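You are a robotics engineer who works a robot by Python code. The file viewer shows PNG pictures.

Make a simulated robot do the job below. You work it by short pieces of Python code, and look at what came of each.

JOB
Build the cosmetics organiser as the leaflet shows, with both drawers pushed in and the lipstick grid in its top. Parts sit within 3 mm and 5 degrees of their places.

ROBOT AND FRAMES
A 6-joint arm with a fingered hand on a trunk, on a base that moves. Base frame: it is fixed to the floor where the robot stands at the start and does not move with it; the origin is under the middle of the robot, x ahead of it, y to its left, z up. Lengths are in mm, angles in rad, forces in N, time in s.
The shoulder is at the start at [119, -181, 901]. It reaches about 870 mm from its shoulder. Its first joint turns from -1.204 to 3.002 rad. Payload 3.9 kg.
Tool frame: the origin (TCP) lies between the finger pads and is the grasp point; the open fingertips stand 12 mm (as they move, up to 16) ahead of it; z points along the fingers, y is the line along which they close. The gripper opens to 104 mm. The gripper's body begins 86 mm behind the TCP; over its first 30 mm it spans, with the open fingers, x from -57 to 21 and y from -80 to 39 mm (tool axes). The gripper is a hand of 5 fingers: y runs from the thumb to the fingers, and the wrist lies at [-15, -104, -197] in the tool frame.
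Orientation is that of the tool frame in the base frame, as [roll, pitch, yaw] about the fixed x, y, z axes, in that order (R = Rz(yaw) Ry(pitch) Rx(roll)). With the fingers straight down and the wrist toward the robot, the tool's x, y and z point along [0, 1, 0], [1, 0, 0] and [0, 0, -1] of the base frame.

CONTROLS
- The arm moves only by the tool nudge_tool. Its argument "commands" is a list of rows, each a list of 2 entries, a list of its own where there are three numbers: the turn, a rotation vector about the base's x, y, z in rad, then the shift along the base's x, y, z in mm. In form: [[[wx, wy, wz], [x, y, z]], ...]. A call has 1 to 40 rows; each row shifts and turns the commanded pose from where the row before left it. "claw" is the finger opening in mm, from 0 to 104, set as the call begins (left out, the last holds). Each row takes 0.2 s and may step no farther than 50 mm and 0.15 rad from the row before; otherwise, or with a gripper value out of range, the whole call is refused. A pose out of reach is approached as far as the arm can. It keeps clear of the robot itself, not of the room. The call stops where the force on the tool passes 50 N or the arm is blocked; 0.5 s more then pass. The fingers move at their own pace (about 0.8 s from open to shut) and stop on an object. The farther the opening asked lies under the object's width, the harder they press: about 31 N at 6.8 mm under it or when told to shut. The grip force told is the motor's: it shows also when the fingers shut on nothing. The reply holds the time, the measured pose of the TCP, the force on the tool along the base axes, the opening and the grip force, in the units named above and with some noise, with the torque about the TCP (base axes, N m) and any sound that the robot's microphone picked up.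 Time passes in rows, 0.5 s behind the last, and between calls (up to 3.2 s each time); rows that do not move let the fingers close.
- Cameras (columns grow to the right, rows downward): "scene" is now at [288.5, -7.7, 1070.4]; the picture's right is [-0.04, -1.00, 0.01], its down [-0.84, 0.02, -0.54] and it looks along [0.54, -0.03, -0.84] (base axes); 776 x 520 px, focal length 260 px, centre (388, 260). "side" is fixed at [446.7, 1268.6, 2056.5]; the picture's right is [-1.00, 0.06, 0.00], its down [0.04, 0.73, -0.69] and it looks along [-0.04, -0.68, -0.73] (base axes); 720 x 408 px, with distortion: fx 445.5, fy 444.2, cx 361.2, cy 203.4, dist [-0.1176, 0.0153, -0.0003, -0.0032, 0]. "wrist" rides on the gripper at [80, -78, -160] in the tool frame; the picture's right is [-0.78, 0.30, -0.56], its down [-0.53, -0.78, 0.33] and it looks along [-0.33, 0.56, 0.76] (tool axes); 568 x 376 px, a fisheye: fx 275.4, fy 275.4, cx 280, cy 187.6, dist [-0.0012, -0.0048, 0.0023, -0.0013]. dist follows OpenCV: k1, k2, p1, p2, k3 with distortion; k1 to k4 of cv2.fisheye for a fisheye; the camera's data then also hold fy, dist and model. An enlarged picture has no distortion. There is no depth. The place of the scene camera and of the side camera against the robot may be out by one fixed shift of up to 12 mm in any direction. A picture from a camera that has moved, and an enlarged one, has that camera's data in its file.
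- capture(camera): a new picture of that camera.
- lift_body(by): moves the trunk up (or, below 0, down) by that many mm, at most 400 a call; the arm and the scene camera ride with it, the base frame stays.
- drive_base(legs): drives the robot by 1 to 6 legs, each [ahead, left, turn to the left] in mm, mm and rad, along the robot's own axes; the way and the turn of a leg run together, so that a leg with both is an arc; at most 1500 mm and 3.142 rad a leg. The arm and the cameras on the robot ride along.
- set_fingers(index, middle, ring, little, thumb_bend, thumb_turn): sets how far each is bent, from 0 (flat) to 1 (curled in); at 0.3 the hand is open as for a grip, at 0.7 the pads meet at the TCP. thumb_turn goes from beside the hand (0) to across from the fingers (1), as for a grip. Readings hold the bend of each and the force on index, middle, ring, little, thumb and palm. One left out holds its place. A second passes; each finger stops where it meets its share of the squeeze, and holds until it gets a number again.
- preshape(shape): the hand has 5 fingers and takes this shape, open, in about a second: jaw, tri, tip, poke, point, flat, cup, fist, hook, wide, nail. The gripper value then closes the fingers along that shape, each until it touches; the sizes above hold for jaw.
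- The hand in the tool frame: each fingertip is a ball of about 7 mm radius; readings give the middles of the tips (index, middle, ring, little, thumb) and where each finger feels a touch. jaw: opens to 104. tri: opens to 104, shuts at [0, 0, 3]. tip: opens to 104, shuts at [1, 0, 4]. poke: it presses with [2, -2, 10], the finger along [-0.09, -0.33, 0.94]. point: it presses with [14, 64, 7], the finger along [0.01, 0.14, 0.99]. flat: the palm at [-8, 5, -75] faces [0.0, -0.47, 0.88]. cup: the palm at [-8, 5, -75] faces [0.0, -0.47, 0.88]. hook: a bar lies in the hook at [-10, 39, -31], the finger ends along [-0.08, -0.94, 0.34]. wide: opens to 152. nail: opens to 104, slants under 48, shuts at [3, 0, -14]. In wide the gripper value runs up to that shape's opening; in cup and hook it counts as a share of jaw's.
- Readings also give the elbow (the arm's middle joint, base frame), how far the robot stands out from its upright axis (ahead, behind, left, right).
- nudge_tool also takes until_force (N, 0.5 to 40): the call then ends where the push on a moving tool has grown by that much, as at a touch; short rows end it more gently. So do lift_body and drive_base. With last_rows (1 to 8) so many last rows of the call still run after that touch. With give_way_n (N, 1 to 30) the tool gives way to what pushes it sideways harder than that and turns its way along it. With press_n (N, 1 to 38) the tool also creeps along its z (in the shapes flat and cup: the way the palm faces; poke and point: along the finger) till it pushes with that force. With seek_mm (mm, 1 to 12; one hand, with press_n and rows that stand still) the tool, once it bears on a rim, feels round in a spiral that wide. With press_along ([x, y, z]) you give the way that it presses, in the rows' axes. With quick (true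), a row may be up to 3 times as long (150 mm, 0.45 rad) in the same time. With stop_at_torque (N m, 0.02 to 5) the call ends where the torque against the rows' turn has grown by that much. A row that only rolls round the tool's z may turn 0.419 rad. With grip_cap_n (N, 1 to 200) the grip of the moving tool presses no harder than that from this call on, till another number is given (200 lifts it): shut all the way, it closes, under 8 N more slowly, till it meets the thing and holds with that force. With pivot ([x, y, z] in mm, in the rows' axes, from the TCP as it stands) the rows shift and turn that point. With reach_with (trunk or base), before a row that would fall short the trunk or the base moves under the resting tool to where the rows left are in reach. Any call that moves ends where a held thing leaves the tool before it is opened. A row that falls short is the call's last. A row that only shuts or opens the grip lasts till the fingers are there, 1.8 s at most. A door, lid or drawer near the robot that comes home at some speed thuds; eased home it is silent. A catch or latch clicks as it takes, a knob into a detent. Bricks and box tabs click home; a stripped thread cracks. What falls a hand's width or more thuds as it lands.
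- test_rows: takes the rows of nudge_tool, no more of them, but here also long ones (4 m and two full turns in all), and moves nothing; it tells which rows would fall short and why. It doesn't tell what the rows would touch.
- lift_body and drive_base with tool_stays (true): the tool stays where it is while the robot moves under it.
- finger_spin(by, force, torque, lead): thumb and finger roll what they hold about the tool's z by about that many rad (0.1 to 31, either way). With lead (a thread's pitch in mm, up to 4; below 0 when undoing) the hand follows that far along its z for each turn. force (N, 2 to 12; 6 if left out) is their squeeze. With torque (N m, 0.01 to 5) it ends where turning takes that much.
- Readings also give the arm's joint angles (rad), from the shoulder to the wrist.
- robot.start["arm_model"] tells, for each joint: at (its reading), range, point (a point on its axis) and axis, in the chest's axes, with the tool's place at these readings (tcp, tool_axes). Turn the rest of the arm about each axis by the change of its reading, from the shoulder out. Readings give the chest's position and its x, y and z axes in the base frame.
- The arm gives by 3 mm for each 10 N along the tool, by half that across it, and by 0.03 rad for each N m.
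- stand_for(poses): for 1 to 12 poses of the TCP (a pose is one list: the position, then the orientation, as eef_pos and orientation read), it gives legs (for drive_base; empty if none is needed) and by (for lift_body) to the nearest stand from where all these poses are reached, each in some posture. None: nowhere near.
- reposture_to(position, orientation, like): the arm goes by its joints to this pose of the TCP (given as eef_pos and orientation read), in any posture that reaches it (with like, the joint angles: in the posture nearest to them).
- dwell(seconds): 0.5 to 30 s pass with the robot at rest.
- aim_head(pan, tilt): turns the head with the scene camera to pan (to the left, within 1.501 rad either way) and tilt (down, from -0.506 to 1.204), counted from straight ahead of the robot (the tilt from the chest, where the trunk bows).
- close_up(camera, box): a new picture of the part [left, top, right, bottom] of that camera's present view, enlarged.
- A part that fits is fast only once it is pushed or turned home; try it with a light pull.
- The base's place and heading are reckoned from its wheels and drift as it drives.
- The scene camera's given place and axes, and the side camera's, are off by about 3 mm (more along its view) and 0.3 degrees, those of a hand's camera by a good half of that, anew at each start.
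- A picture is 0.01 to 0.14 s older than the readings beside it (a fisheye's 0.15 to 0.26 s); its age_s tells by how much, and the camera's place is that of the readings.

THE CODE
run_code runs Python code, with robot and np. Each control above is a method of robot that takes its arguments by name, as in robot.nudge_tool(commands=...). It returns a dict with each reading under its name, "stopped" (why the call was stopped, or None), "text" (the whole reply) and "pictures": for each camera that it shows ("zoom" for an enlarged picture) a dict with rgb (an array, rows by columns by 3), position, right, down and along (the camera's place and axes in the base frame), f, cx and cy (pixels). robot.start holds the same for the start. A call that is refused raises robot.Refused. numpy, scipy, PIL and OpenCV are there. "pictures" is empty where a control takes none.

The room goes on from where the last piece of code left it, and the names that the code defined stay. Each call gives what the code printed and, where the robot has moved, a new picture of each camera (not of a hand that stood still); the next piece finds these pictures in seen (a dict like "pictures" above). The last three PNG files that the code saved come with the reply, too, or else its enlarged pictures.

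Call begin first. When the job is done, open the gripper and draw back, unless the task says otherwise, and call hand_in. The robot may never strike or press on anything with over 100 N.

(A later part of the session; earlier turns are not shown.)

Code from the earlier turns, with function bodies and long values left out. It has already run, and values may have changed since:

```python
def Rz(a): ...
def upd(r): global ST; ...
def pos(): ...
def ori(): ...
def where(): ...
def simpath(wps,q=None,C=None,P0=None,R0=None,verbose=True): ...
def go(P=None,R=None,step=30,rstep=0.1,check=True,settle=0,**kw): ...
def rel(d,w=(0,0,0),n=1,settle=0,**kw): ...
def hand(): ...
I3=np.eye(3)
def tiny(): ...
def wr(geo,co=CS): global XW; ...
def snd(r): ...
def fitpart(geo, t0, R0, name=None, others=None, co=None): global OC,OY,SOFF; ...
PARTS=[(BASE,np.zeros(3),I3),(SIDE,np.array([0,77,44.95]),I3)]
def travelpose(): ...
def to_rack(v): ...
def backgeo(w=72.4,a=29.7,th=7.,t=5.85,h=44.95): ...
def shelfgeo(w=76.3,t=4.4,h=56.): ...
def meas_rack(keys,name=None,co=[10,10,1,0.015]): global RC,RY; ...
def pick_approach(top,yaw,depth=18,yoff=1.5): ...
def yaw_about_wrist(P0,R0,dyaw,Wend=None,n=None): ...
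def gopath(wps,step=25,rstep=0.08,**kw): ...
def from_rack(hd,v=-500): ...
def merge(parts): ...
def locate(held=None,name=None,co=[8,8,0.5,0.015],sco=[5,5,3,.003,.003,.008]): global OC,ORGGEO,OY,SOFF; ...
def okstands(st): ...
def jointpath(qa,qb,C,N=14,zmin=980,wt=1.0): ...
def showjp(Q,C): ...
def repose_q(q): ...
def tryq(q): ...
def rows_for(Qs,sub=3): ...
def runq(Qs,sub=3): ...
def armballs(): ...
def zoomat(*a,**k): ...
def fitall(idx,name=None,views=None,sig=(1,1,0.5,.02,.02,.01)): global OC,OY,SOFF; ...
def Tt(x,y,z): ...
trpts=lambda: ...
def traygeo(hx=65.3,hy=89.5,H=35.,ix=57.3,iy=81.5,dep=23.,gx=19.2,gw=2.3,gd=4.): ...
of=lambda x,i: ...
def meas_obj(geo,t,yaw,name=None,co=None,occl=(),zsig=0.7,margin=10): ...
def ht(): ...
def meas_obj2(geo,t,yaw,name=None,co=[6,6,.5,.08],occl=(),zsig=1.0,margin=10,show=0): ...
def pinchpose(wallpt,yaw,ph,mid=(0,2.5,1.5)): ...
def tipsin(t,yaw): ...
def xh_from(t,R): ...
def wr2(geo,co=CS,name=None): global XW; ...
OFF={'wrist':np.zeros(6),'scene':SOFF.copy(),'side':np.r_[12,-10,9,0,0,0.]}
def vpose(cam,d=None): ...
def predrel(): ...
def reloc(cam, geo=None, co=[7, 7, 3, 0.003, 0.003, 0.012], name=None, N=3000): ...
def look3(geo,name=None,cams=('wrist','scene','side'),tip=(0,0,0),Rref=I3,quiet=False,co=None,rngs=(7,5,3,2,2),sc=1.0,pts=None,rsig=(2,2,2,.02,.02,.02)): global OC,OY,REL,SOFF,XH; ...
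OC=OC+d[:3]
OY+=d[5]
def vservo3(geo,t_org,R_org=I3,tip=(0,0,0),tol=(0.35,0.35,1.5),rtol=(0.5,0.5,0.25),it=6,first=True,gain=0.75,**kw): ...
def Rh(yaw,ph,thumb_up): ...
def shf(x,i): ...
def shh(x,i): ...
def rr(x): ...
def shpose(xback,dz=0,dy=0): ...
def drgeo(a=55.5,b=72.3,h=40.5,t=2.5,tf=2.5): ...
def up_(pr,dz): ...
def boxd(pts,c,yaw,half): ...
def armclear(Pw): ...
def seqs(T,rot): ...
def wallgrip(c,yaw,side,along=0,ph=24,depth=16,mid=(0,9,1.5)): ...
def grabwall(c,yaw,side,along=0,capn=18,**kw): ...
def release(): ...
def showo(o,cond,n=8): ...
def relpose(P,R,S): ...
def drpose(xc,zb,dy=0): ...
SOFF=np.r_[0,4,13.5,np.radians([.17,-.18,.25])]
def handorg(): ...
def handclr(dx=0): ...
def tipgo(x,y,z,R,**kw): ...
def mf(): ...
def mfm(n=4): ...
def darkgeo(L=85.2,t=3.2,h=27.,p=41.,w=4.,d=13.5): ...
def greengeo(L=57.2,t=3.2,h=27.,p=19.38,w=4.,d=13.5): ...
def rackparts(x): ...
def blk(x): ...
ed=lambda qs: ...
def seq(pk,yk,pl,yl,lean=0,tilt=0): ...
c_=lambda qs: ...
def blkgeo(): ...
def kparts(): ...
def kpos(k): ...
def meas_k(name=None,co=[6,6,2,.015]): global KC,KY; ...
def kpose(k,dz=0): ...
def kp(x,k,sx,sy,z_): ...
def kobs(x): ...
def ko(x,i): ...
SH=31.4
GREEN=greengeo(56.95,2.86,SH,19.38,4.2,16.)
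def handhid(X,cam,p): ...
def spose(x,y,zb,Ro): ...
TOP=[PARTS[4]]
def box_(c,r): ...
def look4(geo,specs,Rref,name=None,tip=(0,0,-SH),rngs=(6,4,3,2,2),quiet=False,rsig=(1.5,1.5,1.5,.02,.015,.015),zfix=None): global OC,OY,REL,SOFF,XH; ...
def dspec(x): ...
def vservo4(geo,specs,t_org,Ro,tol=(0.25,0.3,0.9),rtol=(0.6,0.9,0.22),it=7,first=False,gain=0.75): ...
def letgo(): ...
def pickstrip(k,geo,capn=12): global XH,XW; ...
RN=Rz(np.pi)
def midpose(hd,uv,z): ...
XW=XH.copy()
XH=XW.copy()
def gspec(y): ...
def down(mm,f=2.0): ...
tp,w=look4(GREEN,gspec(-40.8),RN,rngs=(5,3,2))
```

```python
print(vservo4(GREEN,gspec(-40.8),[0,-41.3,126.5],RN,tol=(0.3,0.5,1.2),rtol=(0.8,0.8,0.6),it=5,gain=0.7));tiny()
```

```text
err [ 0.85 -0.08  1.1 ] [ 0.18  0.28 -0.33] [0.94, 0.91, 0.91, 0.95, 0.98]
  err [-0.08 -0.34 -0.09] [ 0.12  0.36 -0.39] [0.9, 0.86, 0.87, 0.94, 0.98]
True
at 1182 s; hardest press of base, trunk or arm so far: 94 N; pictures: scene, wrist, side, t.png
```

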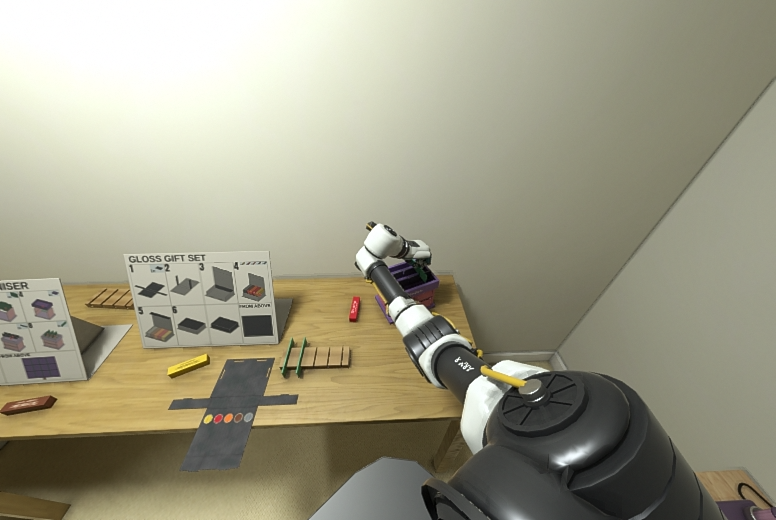

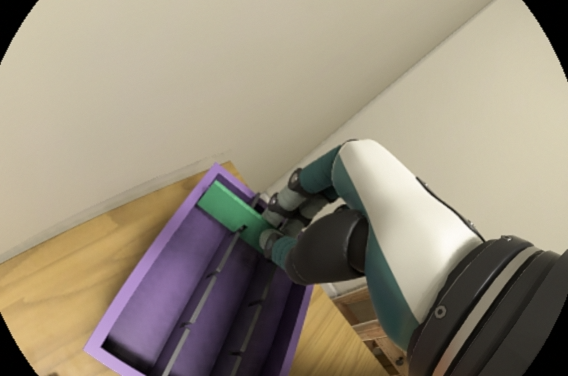

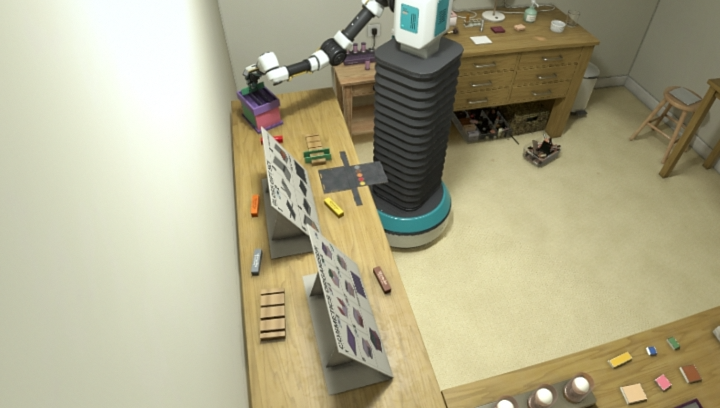

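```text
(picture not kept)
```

```python
down(7.5);tp,w=look4(GREEN,gspec(-40.8),RN,rngs=(5,3,2),name='-a-b-')
def tipsorg(): return np.array([Rz(-OY)@(pos()+ori()@np.array(t)-OC) for t in ST['fingertips']]).round(1)
print(tipsorg())
```

```text
stop None F [0.9, 0.8, -0.6] ff [6.2, 4.9, 0.1, 0.0, 11.0, 0.0]
tip [ -0.58 -41.61 118.55] rot [ 0.56  0.18 -0.41] sd [0.1  0.28 0.31] [0.89, 0.9, 0.89, 0.93, 0.97] | ih [-1.05  5.27 -3.05] [11.89 -1.47  8.43]
[[  9.3 -49.9 145.9]
 [ -9.  -49.2 146.5]
 [-28.1 -23.7 200. ]
 [-40.9 -23.2 205.3]
 [  2.1 -36.4 145.9]]
at 1183 s; hardest press of base, trunk or arm so far: 94 N; pictures: scene, wrist, side, a.png, b.png
```

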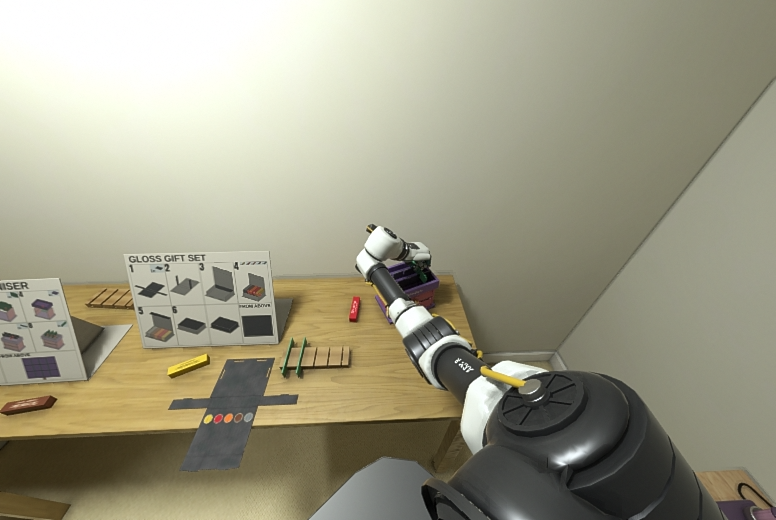

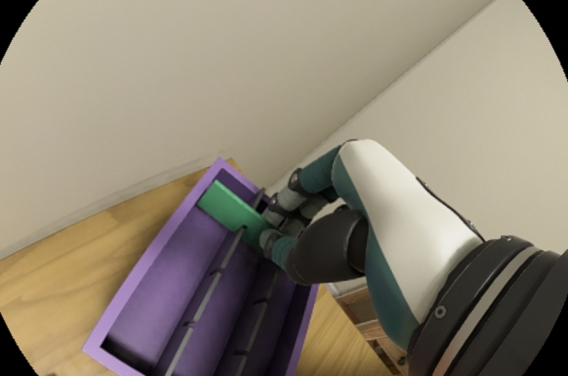

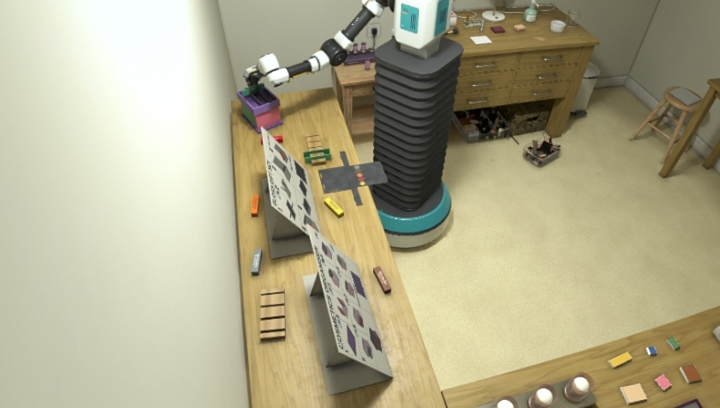

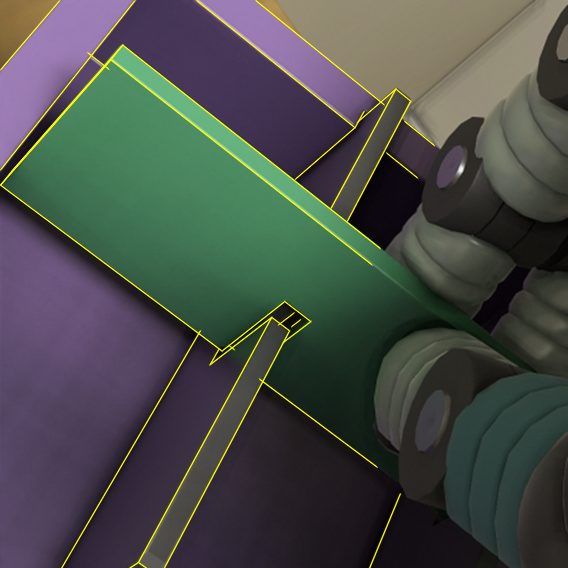

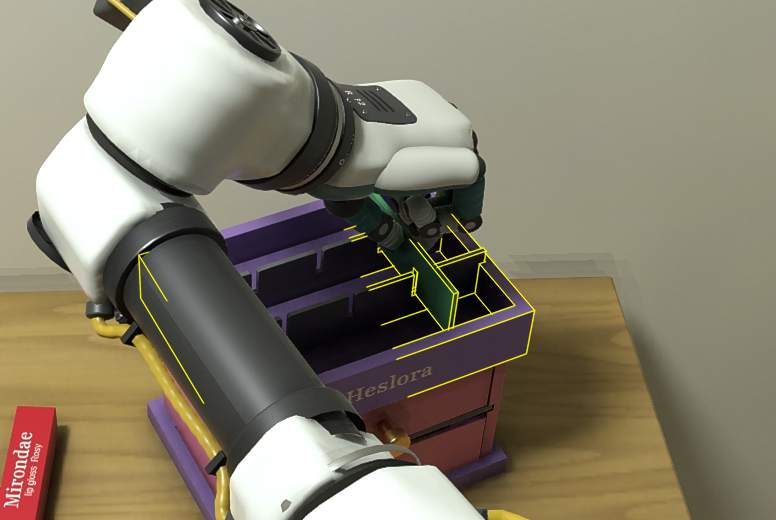

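```python
rel(Rz(OY)@np.array([0.5,0.15,-1.0]),n=1,settle=2);tp,w=look4(GREEN,gspec(-40.8),RN,rngs=(5,3,2))
down(tp[2]-111);tp,w=look4(GREEN,gspec(-40.8),RN,rngs=(5,3,2),name='-a-b-');print(tipsorg())
```

```text
tip [  0.12 -41.13 117.45] rot [ 0.17  0.51 -0.67] sd [0.1  0.29 0.33] [0.9, 0.9, 0.9, 0.95, 0.97] | ih [-0.98  5.04 -3.47] [11.49 -1.85  8.61]
stop None F [0.6, 0.5, 0.0] ff [6.4, 4.7, 0.0, 0.0, 10.9, 0.0]
tip [ -0.36 -40.95 111.39] rot [ 0.    0.47 -0.64] sd [0.11 0.31 0.36] [0.83, 0.94, 0.91, 0.92, 0.96] | ih [-0.85  4.86 -3.81] [11.39 -1.79  8.57]
[[ 10.4 -51.  137.3]
 [ -7.9 -50.3 137.9]
 [-27.  -24.7 191.4]
 [-39.8 -24.2 196.7]
 [  3.2 -37.5 137.2]]
at 1186 s; hardest press of base, trunk or arm so far: 94 N; pictures: scene, wrist, side, a.png, b.png
```

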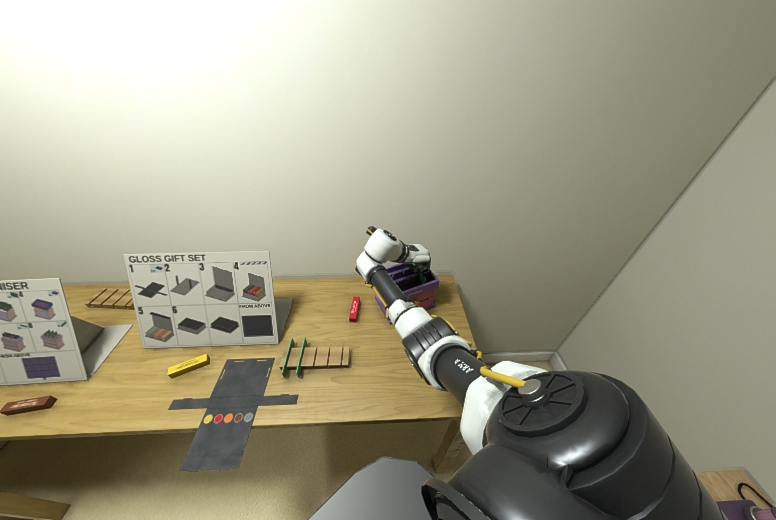

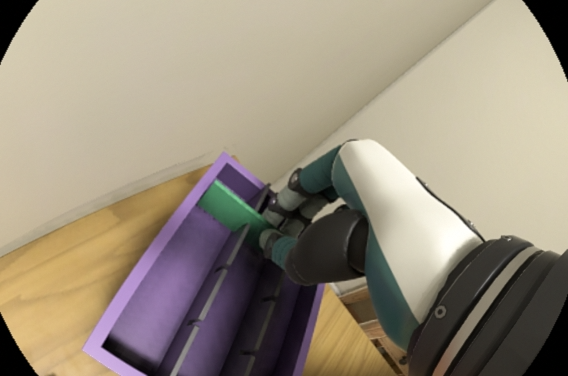

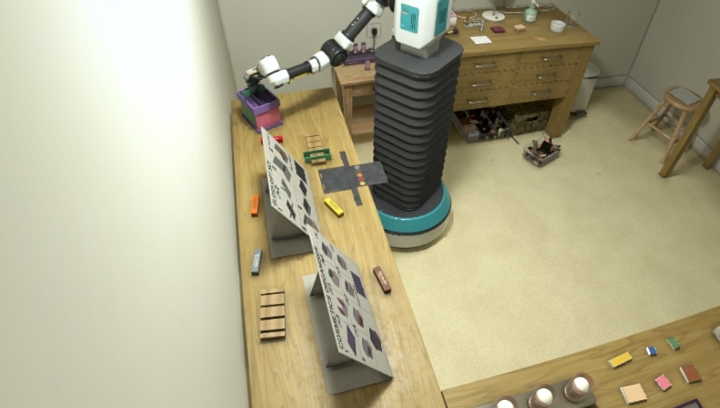

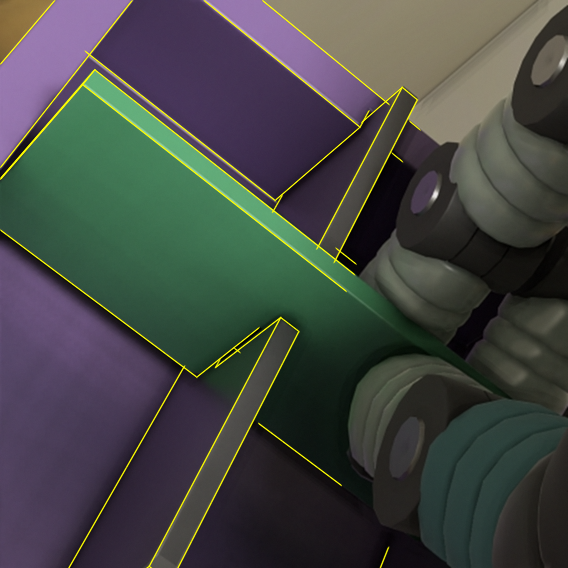

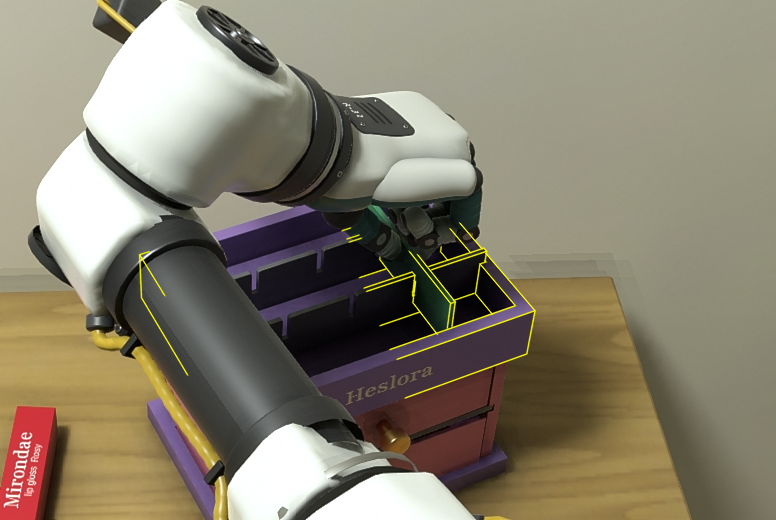

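```python
down(3,f=1.8);tp,w=look4(GREEN,gspec(-40.8),RN,rngs=(5,3,2));print(tipsorg())
letgo();snd()
PARTS.append((GREEN,np.array([0,-41.3,100.66+SH]),I3));TOP.append(PARTS[-1])
x=fitall([10],name='ab',sig=(1,1,3,.02,.02,.01))
```

```text
stop None F [0.3, -0.1, 0.2] ff [6.2, 4.7, 0.1, 0.0, 10.9, 0.0]
tip [ -0.36 -41.24 108.64] rot [ 0.12  0.41 -0.61] sd [0.12 0.32 0.36] [0.87, 0.94, 0.93, 0.85, 0.95] | ih [-0.83  4.77 -3.97] [11.33 -1.73  8.54]
[[  9.7 -51.2 133. ]
 [ -8.5 -50.5 133.7]
 [-27.7 -24.9 187.2]
 [-40.4 -24.5 192.5]
 [  2.6 -37.7 133. ]]
fingers gap 17.8 bend [0.62, 0.62, 0.95, 0.96, 0.65, 1.0] ff [0.0, 0.0, 0.0, 0.1, 0.0, 0.0] tips [[5.8, 16.5, 3.8], [-11.2, 16.4, 4.1], [-25.1, -6.9, -55.9], [-37.6, -8.0, -61.7], [0.3, -14.7, 3.1]]
None
Traceback (most recent call last):
  File "code243", line 2, in <module>
    letgo();snd()
            ~~~^^
TypeError: snd() missing 1 required positional argument: 'r'
at 1191 s; hardest press of base, trunk or arm so far: 94 N; pictures: scene, wrist, side, 2246_zoom.png, 2248_zoom.png, 2250_zoom.png
```

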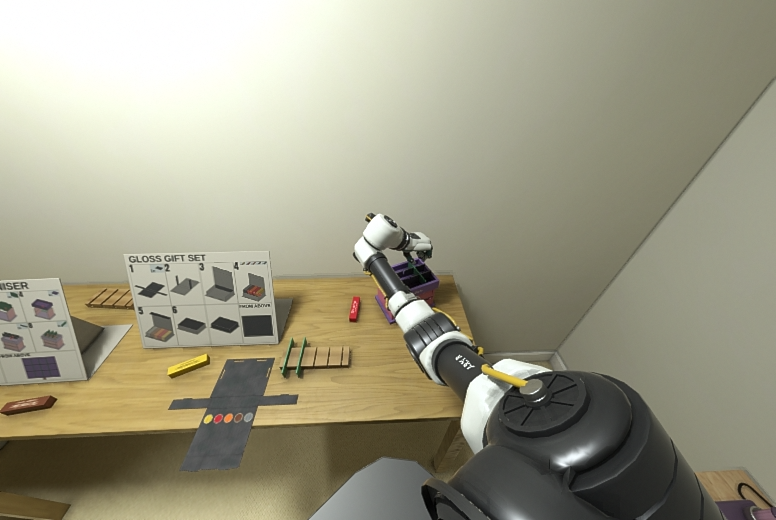

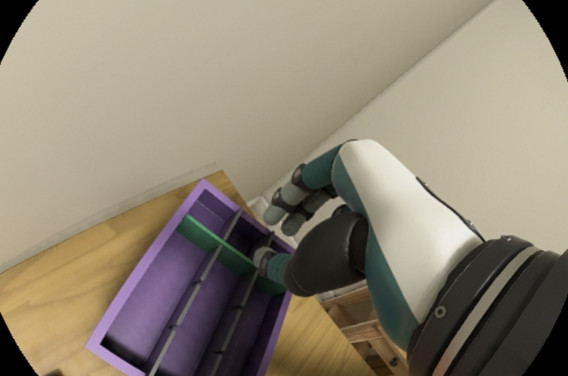

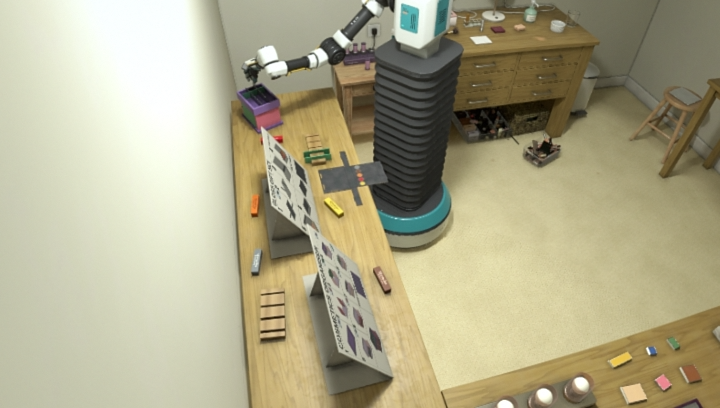

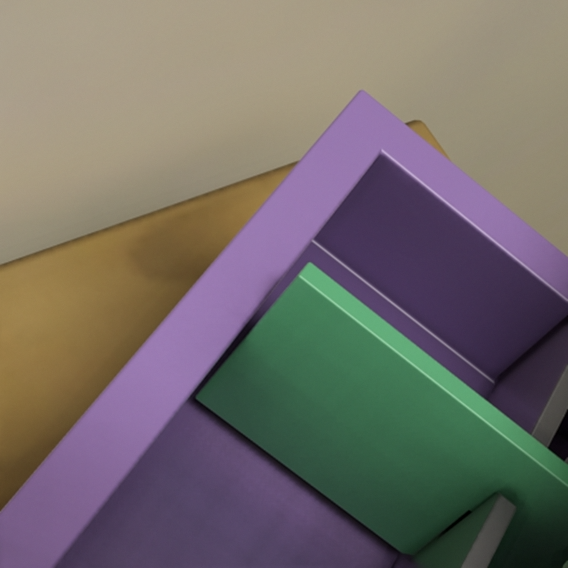

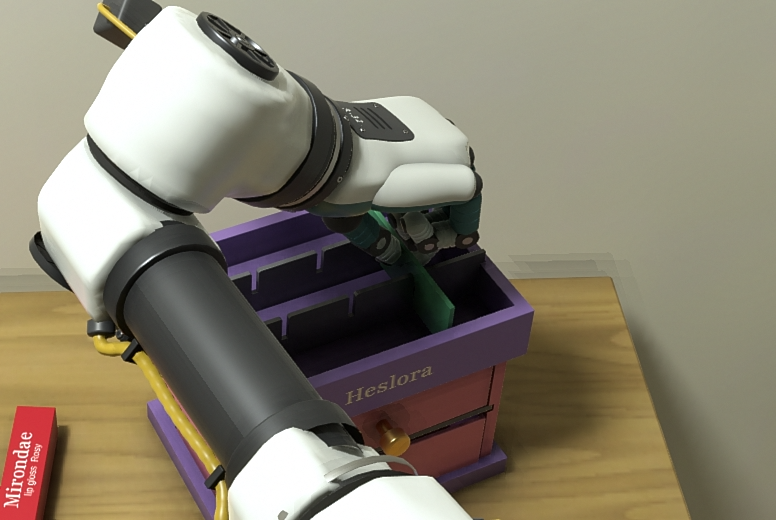

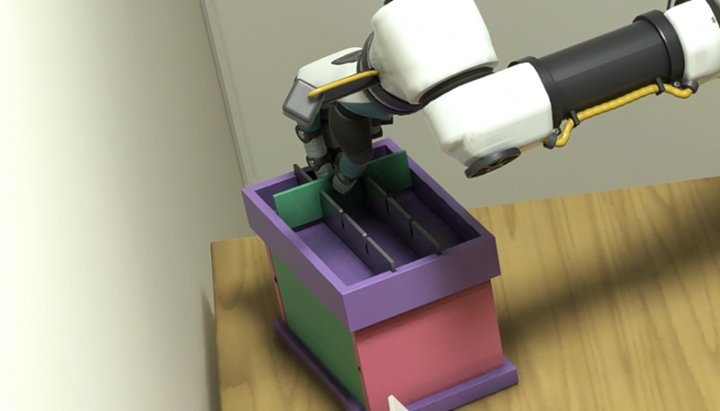

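```python
PARTS.append((GREEN,np.array([0,-41.3,100.66+SH]),I3));TOP.append(PARTS[-1]);print(len(PARTS))
x=fitall([10],name='ab',sig=(1,1,3,.02,.02,.01))
```

```text
11
fit [(912, 0.22, 0.89), (393, 0.21, 0.9)] 
part 10 dev [ 0.1   0.05 -0.17] [-0.17  0.52  0.31]
dorg [ 1.34 -1.65  0.34] 0.03
at 1191 s; hardest press of base, trunk or arm so far: 94 N; pictures: a.png, b.png
```

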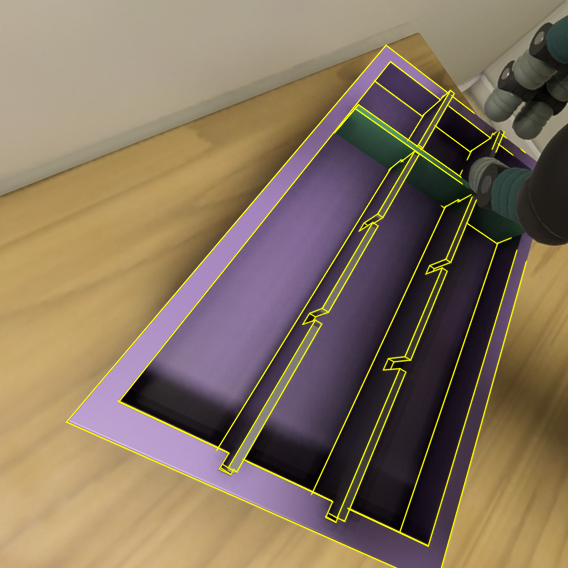

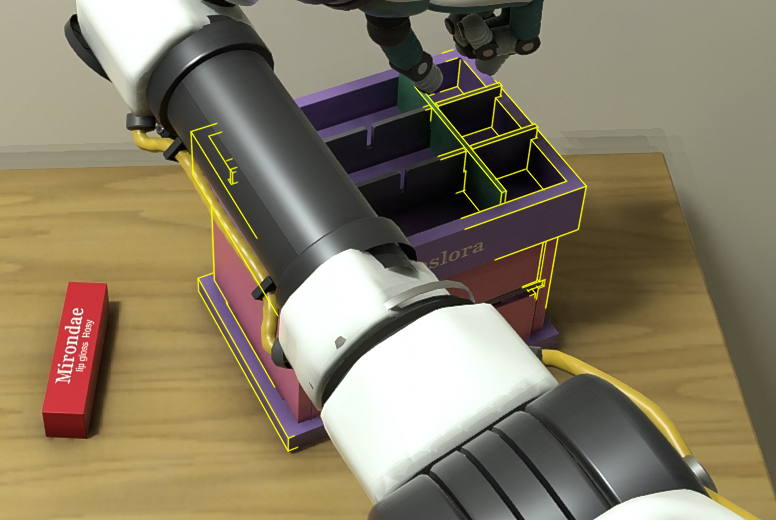

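```python
def torack(k):
    rel([0,0,20],n=2)
    P,R=kpose(k,55)
    wps=[midpose(-15,(630,-570),1000),midpose(30,(570,-500),990),midpose(70,(520,-410),960),(P+[0,0,40],R),(P,R)]
    ok,_=simpath(wps+[kpose(k,0)]);assert ok
    for w_ in wps: go(*w_,step=25,rstep=0.1)
    upd(robot.dwell(seconds=0.5))
    upd(robot.aim_head(pan=-0.4,tilt=0.8));upd(robot.set_fingers(index=.605,middle=.605,thumb_bend=.64,thumb_turn=1.0));where();hand()
    meas_k(name='ab',co=[7,7,1.5,.02])
torack(1)
```

```text
sim ok mar 0.23 sg 0.36 clr 200 [ 0.44 -0.    1.24  0.59 -1.3  -1.05]
robot uv [ -14.58 -538.75] hd 46.4 lift 380.0 q [ 0.44 -0.01  1.42  0.56 -1.45 -0.95] tcp uv [ 493.23 -324.58  866.9 ] elbow uv [ 233.78 -575.74 1035.6 ]
fingers gap 21.1 bend [0.6, 0.6, 0.95, 0.96, 0.64, 1.0] ff [0.0, 0.1, 0.1, 0.0, 0.0, 0.0] tips [[6.5, 20.0, 3.9], [-11.3, 19.9, 3.7], [-25.1, -6.9, -55.9], [-37.6, -8.0, -61.7], [-0.4, -16.1, 2.8]]
coarse 0.68 fit [(587, 0.18, 0.96), (388, 0.17, 0.96)] rack [ 492.69 -362.06  817.14] 8.45 delta [ 0.09 -2.04  0.31] soff [-0.22  1.11 10.74] sd [0.06 0.03 0.11]
at 1203 s; hardest press of base, trunk or arm so far: 94 N; pictures: scene, wrist, side, a.png, b.png
```

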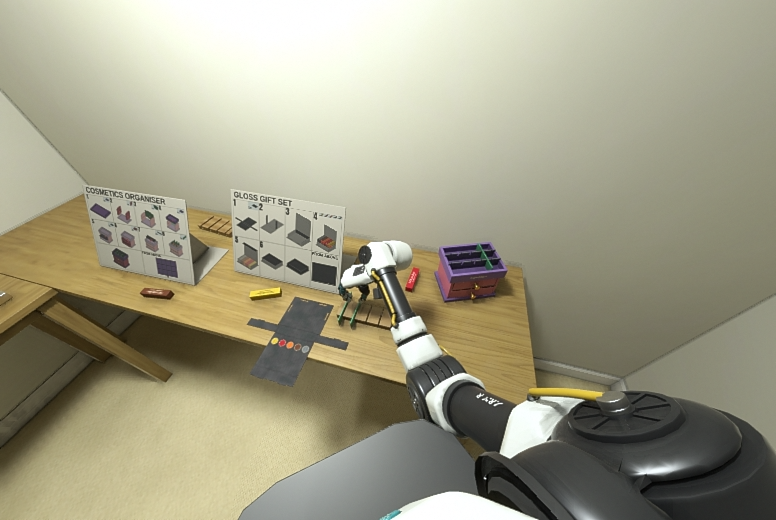

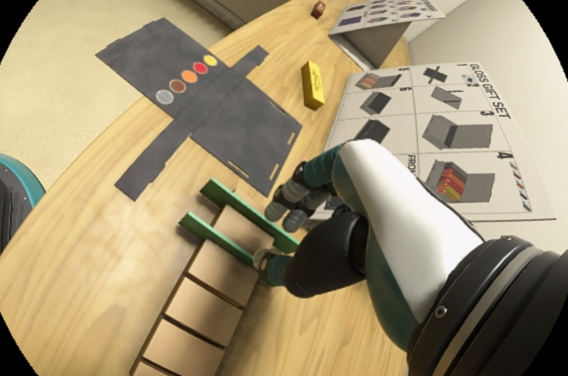

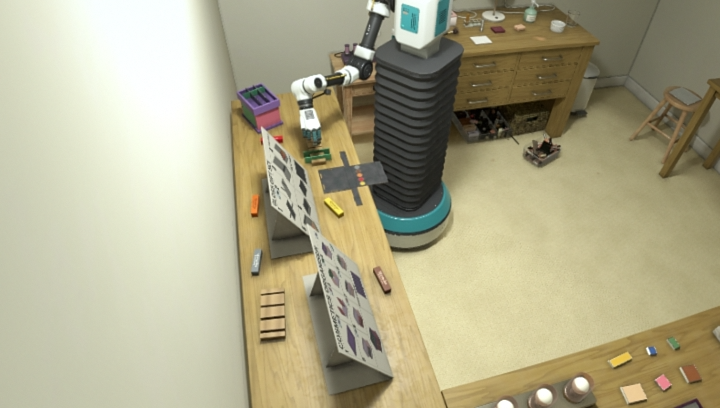

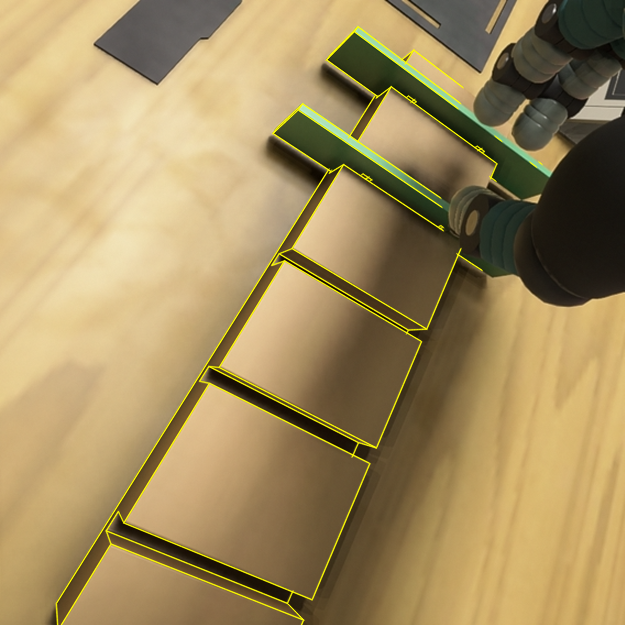

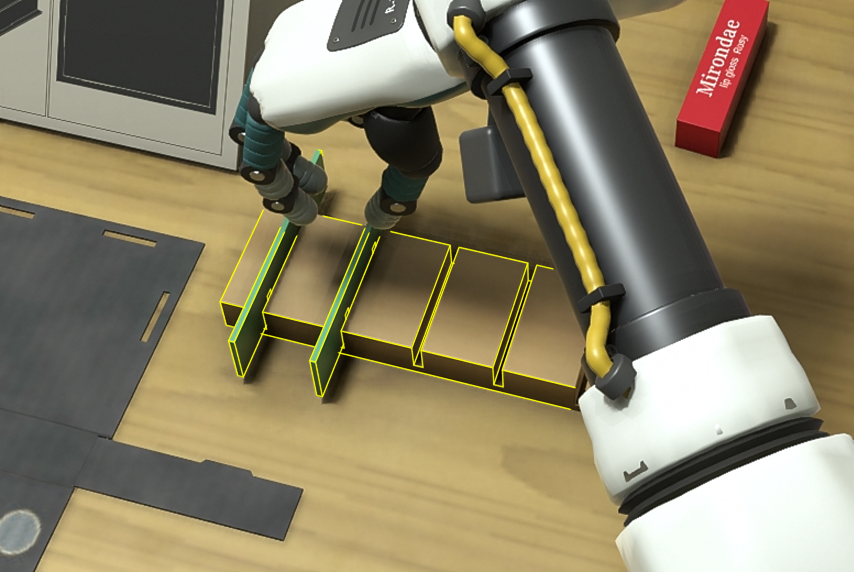

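```python
print(pickstrip(1,GREEN));hand()
```

```text
[[-9.3, 16.0, 15.4], [8.5, 17.4, 15.7], [0.6, -19.4, 14.6]]
STOPPED: stopped in row 13: the force on the tool changed by as much as was asked; the commanded pose now lies on the row's line, as far along as the tool got
stop: stopped in row 13: the force on the tool changed by as much as was asked; the commanded pose now lies on the row's line, as far along as the tool got | pos [ 541.6 -234.9  815.6] ori [3.086, 0.006, -2.904] F [-0.3, 0.6, 0.6] M [-0.02, 0.0, -0.01] gap 21.4 gf 0.2
[[-9.4, 16.3, -4.4], [8.4, 17.8, -4.1], [0.2, -19.6, -4.1]]
fingers gap 0.1 bend [0.67, 0.69, 0.95, 0.96, 0.72, 1.0] ff [5.6, 5.2, 0.0, 0.1, 10.7, 0.1] tips [[6.9, 11.5, 4.2], [-10.6, 9.5, 1.6], [-25.1, -6.9, -55.9], [-37.6, -8.0, -61.7], [1.5, -2.4, -0.6]]
   F [-0.1, 0.21, 0.14] M [0.01, 0.03, 0.04] [[6.9, 6.5, 3.1], [-9.8, 4.5, 1.2], None, None, [1.4, 3.2, 1.2]]
[[-8.9, 7.7, -5.2], [8.7, 7.2, -2.6], [-2.3, -5.9, -1.2]]
stop: None | pos [ 541.5 -235.9  838.8] ori [3.085, 0.004, -2.905] F [-0.1, 0.3, 0.2] M [0.02, 0.02, -0.01] gap 0.1 gf 10.7
fingers gap 0.1 bend [0.66, 0.7, 0.95, 0.96, 0.72, 1.0] ff [6.4, 4.1, 0.1, 0.0, 10.6, 0.0] tips [[6.9, 11.5, 4.2], [-10.6, 9.5, 1.6], [-25.1, -6.9, -55.9], [-37.6, -8.0, -61.7], [2.3, -0.8, -0.2]]
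   F [0.23, -0.55, -0.19] M [0.03, -0.02, 0.01] [[7.7, 8.3, 2.5], [-10.0, 4.4, 0.2], None, None, [0.1, 3.7, 1.2]]
1214.0 ih [-0.89  4.59 -6.18] [12.94 -1.29  9.88] world [ 539.8  -230.21  871.43] ypr [ 3.88 -2.18 -9.55] [(131, 0.07, 0.99), (62, 0.06, 0.98)]
True
fingers gap 0.1 bend [0.66, 0.7, 0.95, 0.96, 0.72, 1.0] ff [6.4, 4.1, 0.1, 0.0, 10.6, 0.0] tips [[6.9, 11.5, 4.2], [-10.6, 9.5, 1.6], [-25.1, -6.9, -55.9], [-37.6, -8.0, -61.7], [2.3, -0.8, -0.2]]
at 1214 s; hardest press of base, trunk or arm so far: 94 N; pictures: scene, wrist, side, a.png, b.png
```

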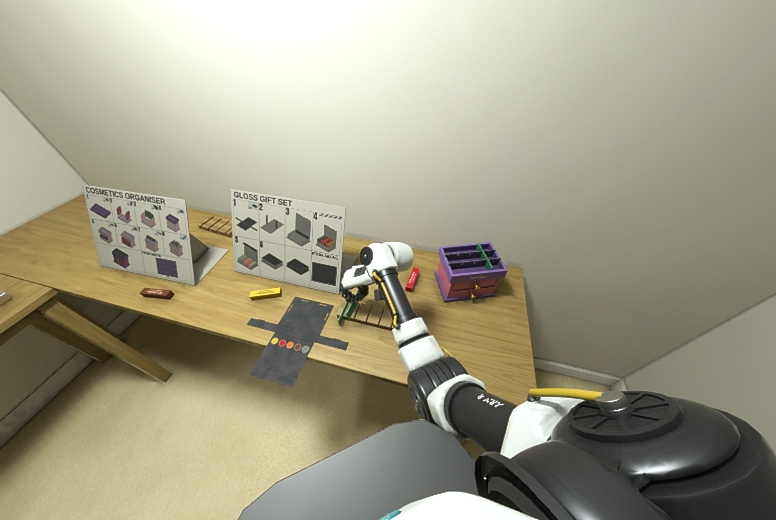

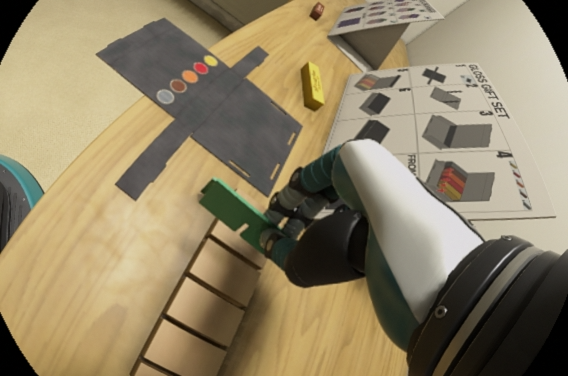

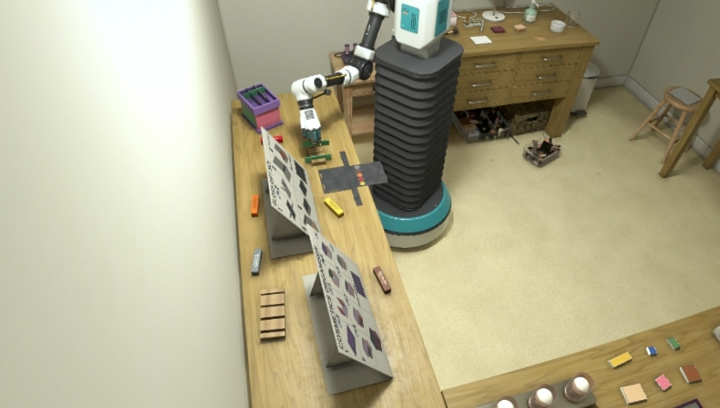

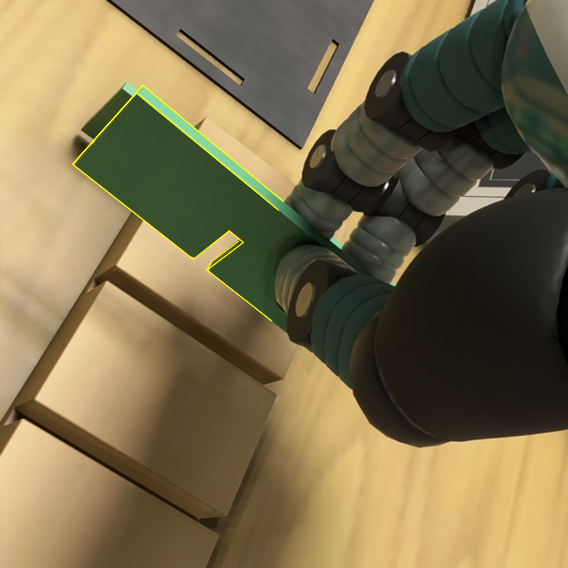

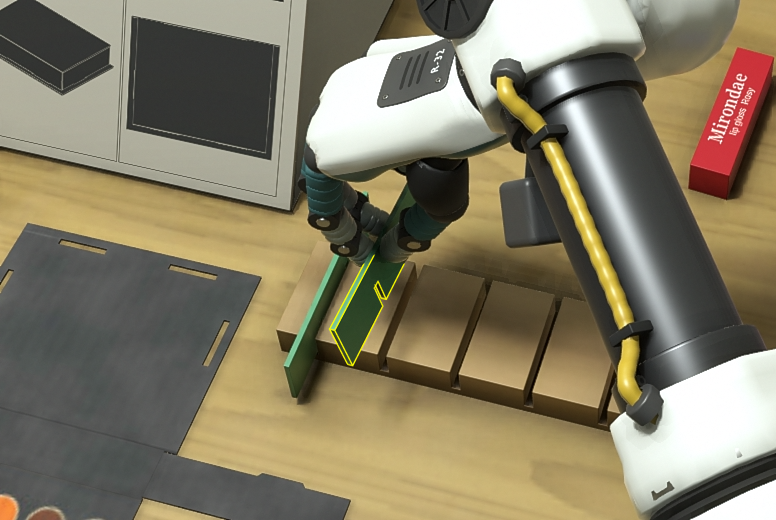

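```python
def toorg(y):
    global XW,XH
    wps=[(pos()+[0,0,40],ori()),midpose(70,(520,-410),960),midpose(30,(570,-500),1000),midpose(-15,(630,-570),1005),spose(0,y,175,RN)]
    ok,_=simpath(wps+[spose(0,y,108,RN)]);assert ok
    for w_ in wps: go(*w_,step=20,rstep=0.08)
    upd(robot.aim_head(pan=-0.7,tilt=0.7));where();hand()
    XW=XH.copy();wr2(GREEN,co=[1.5,2,1.5,.05,.03,.04]);XH=XW.copy()
    locate(held=GREEN,name='ab',co=[4,4,.5,.01])
toorg(-0.5)
```

```text
sim ok mar 0.22 sg 0.31 clr 141 [ 0.6   0.28  0.96 -0.64 -1.52  1.52]
robot uv [ -14.58 -538.75] hd 46.4 lift 380.0 q [ 0.62  0.3   1.15 -0.63 -1.68  1.39] tcp uv [ 696.55 -650.34  993.8 ] elbow uv [ 327.5  -632.17 1084.6 ]
fingers gap 0.1 bend [0.66, 0.7, 0.95, 0.96, 0.72, 1.0] ff [6.5, 4.1, 0.0, 0.0, 10.6, 0.1] tips [[6.9, 11.5, 4.2], [-10.6, 9.5, 1.6], [-25.1, -6.9, -55.9], [-37.6, -8.0, -61.7], [2.3, -0.8, -0.2]]
1225.1 ih [-1.1   5.18 -5.36] [14.   -1.49 10.67] world [ 798.61 -523.09  999.  ] ypr [-149.68   -0.23   -1.09] [(132, 0.26, 0.99), (70, 0.23, 0.97)]
fit [(818, 0.31, 0.85)] coarse 0.82 org [ 800.76 -523.37  794.91] 31.37 delta [-1.88 -0.38 -2.24]
fit [(440, 0.26, 0.92)] coarse 0.79 SOFF [-2.52  2.38 15.17] [-0.03 -0.08  0.03]
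at 1225 s; hardest press of base, trunk or arm so far: 94 N; pictures: scene, wrist, side, a.png, b.png
```

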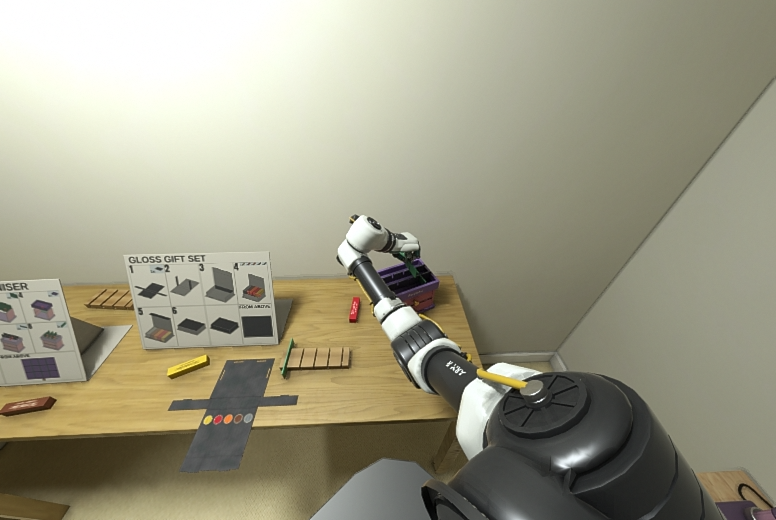

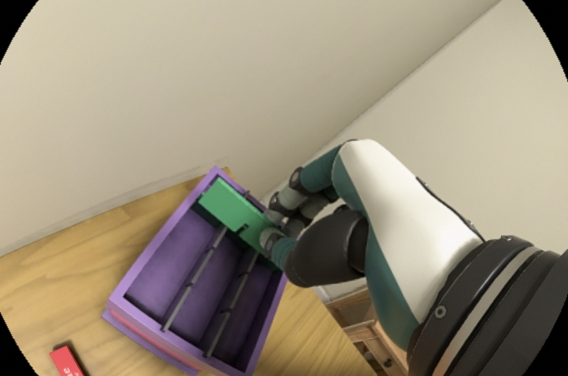

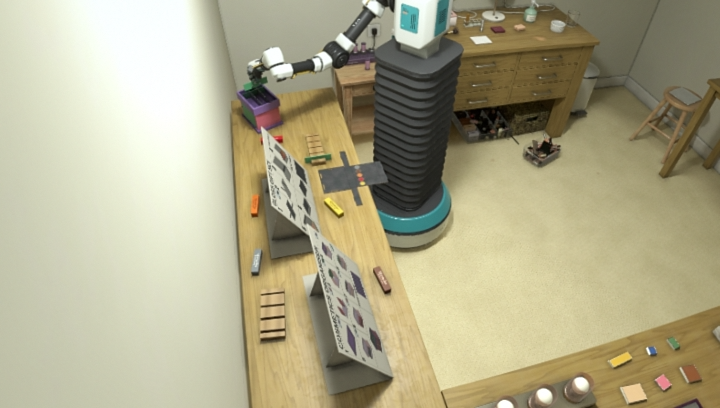

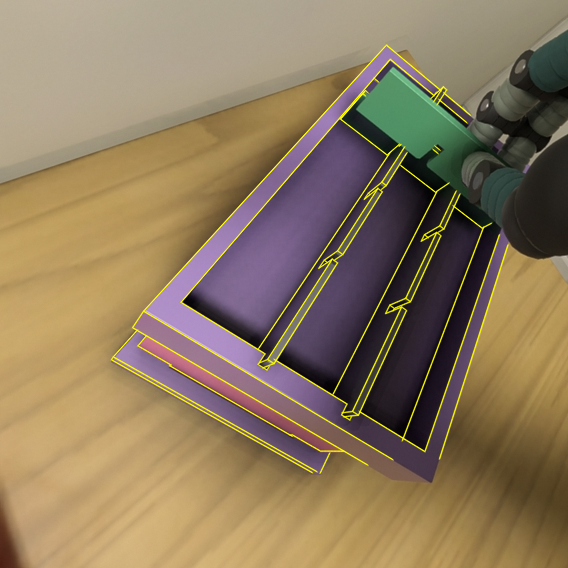

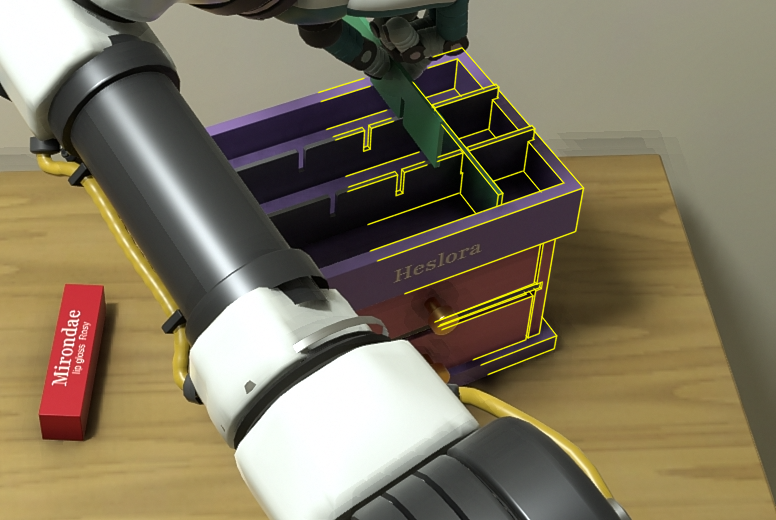

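```python
OFF['wrist']=np.zeros(6);OFF['scene']=SOFF.copy()
go(*spose(0,-0.5,146,RN),step=8,settle=2,until_force=2.5)
reloc('side',GREEN,co=[4,4,3,.003,.003,.008])
look4(GREEN,gspec(0),RN)
print(vservo4(GREEN,gspec(0),[0,-0.5,135],RN,tol=(0.3,0.4,0.9),rtol=(0.7,0.7,0.5)))
look4(GREEN,gspec(0),RN,name='-a-bc')
```

```text
fit [(475, 0.24, 0.86)] side coarse 0.78 [16.56 27.67 11.51] [0.29 0.23 1.15]
tip [ -1.2    0.04 143.34] rot [-0.01  0.11  0.25] sd [0.09 0.28 0.27] [0.91, 0.78, 0.75, 0.96, 0.98] | ih [-1.78  6.05 -3.67] [14.36 -1.1  10.48]
  err [-1.2   0.54  8.34] [-0.01  0.11  0.25] [0.91, 0.78, 0.75, 0.96, 0.98]
  err [ 0.1  -0.52  0.19] [ 0.23 -0.03  0.21] [0.78, 0.71, 0.68, 0.97, 0.98]
  err [ 0.14 -0.65  0.21] [ 0.25 -0.05  0.12] [0.77, 0.73, 0.73, 0.96, 0.98]
  err [ 0.18 -0.6   0.31] [ 0.4  -0.2   0.06] [0.75, 0.79, 0.81, 0.96, 0.97]
  err [0.06 0.49 0.31] [ 0.35 -0.3   0.15] [0.76, 0.8, 0.75, 0.97, 0.98]
  err [0.08 0.5  0.33] [ 0.35 -0.3   0.15] [0.76, 0.82, 0.7, 0.97, 0.98]
  err [-0.08  0.27 -0.97] [ 0.37 -0.3   0.12] [0.76, 0.84, 0.78, 0.97, 0.98]
  err [-0.64  0.39 -0.07] [ 0.38 -0.34  0.18] [0.75, 0.81, 0.73, 0.97, 0.97]
False
tip [ -0.6   -0.12 134.91] rot [ 0.44 -0.31  0.14] sd [0.1  0.28 0.28] [0.73, 0.8, 0.8, 0.98, 0.98] | ih [-1.69  6.05 -3.69] [14.39 -1.13 10.53]
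at 1235 s; hardest press of base, trunk or arm so far: 94 N; pictures: scene, wrist, side, a.png, b.png, c.png
```

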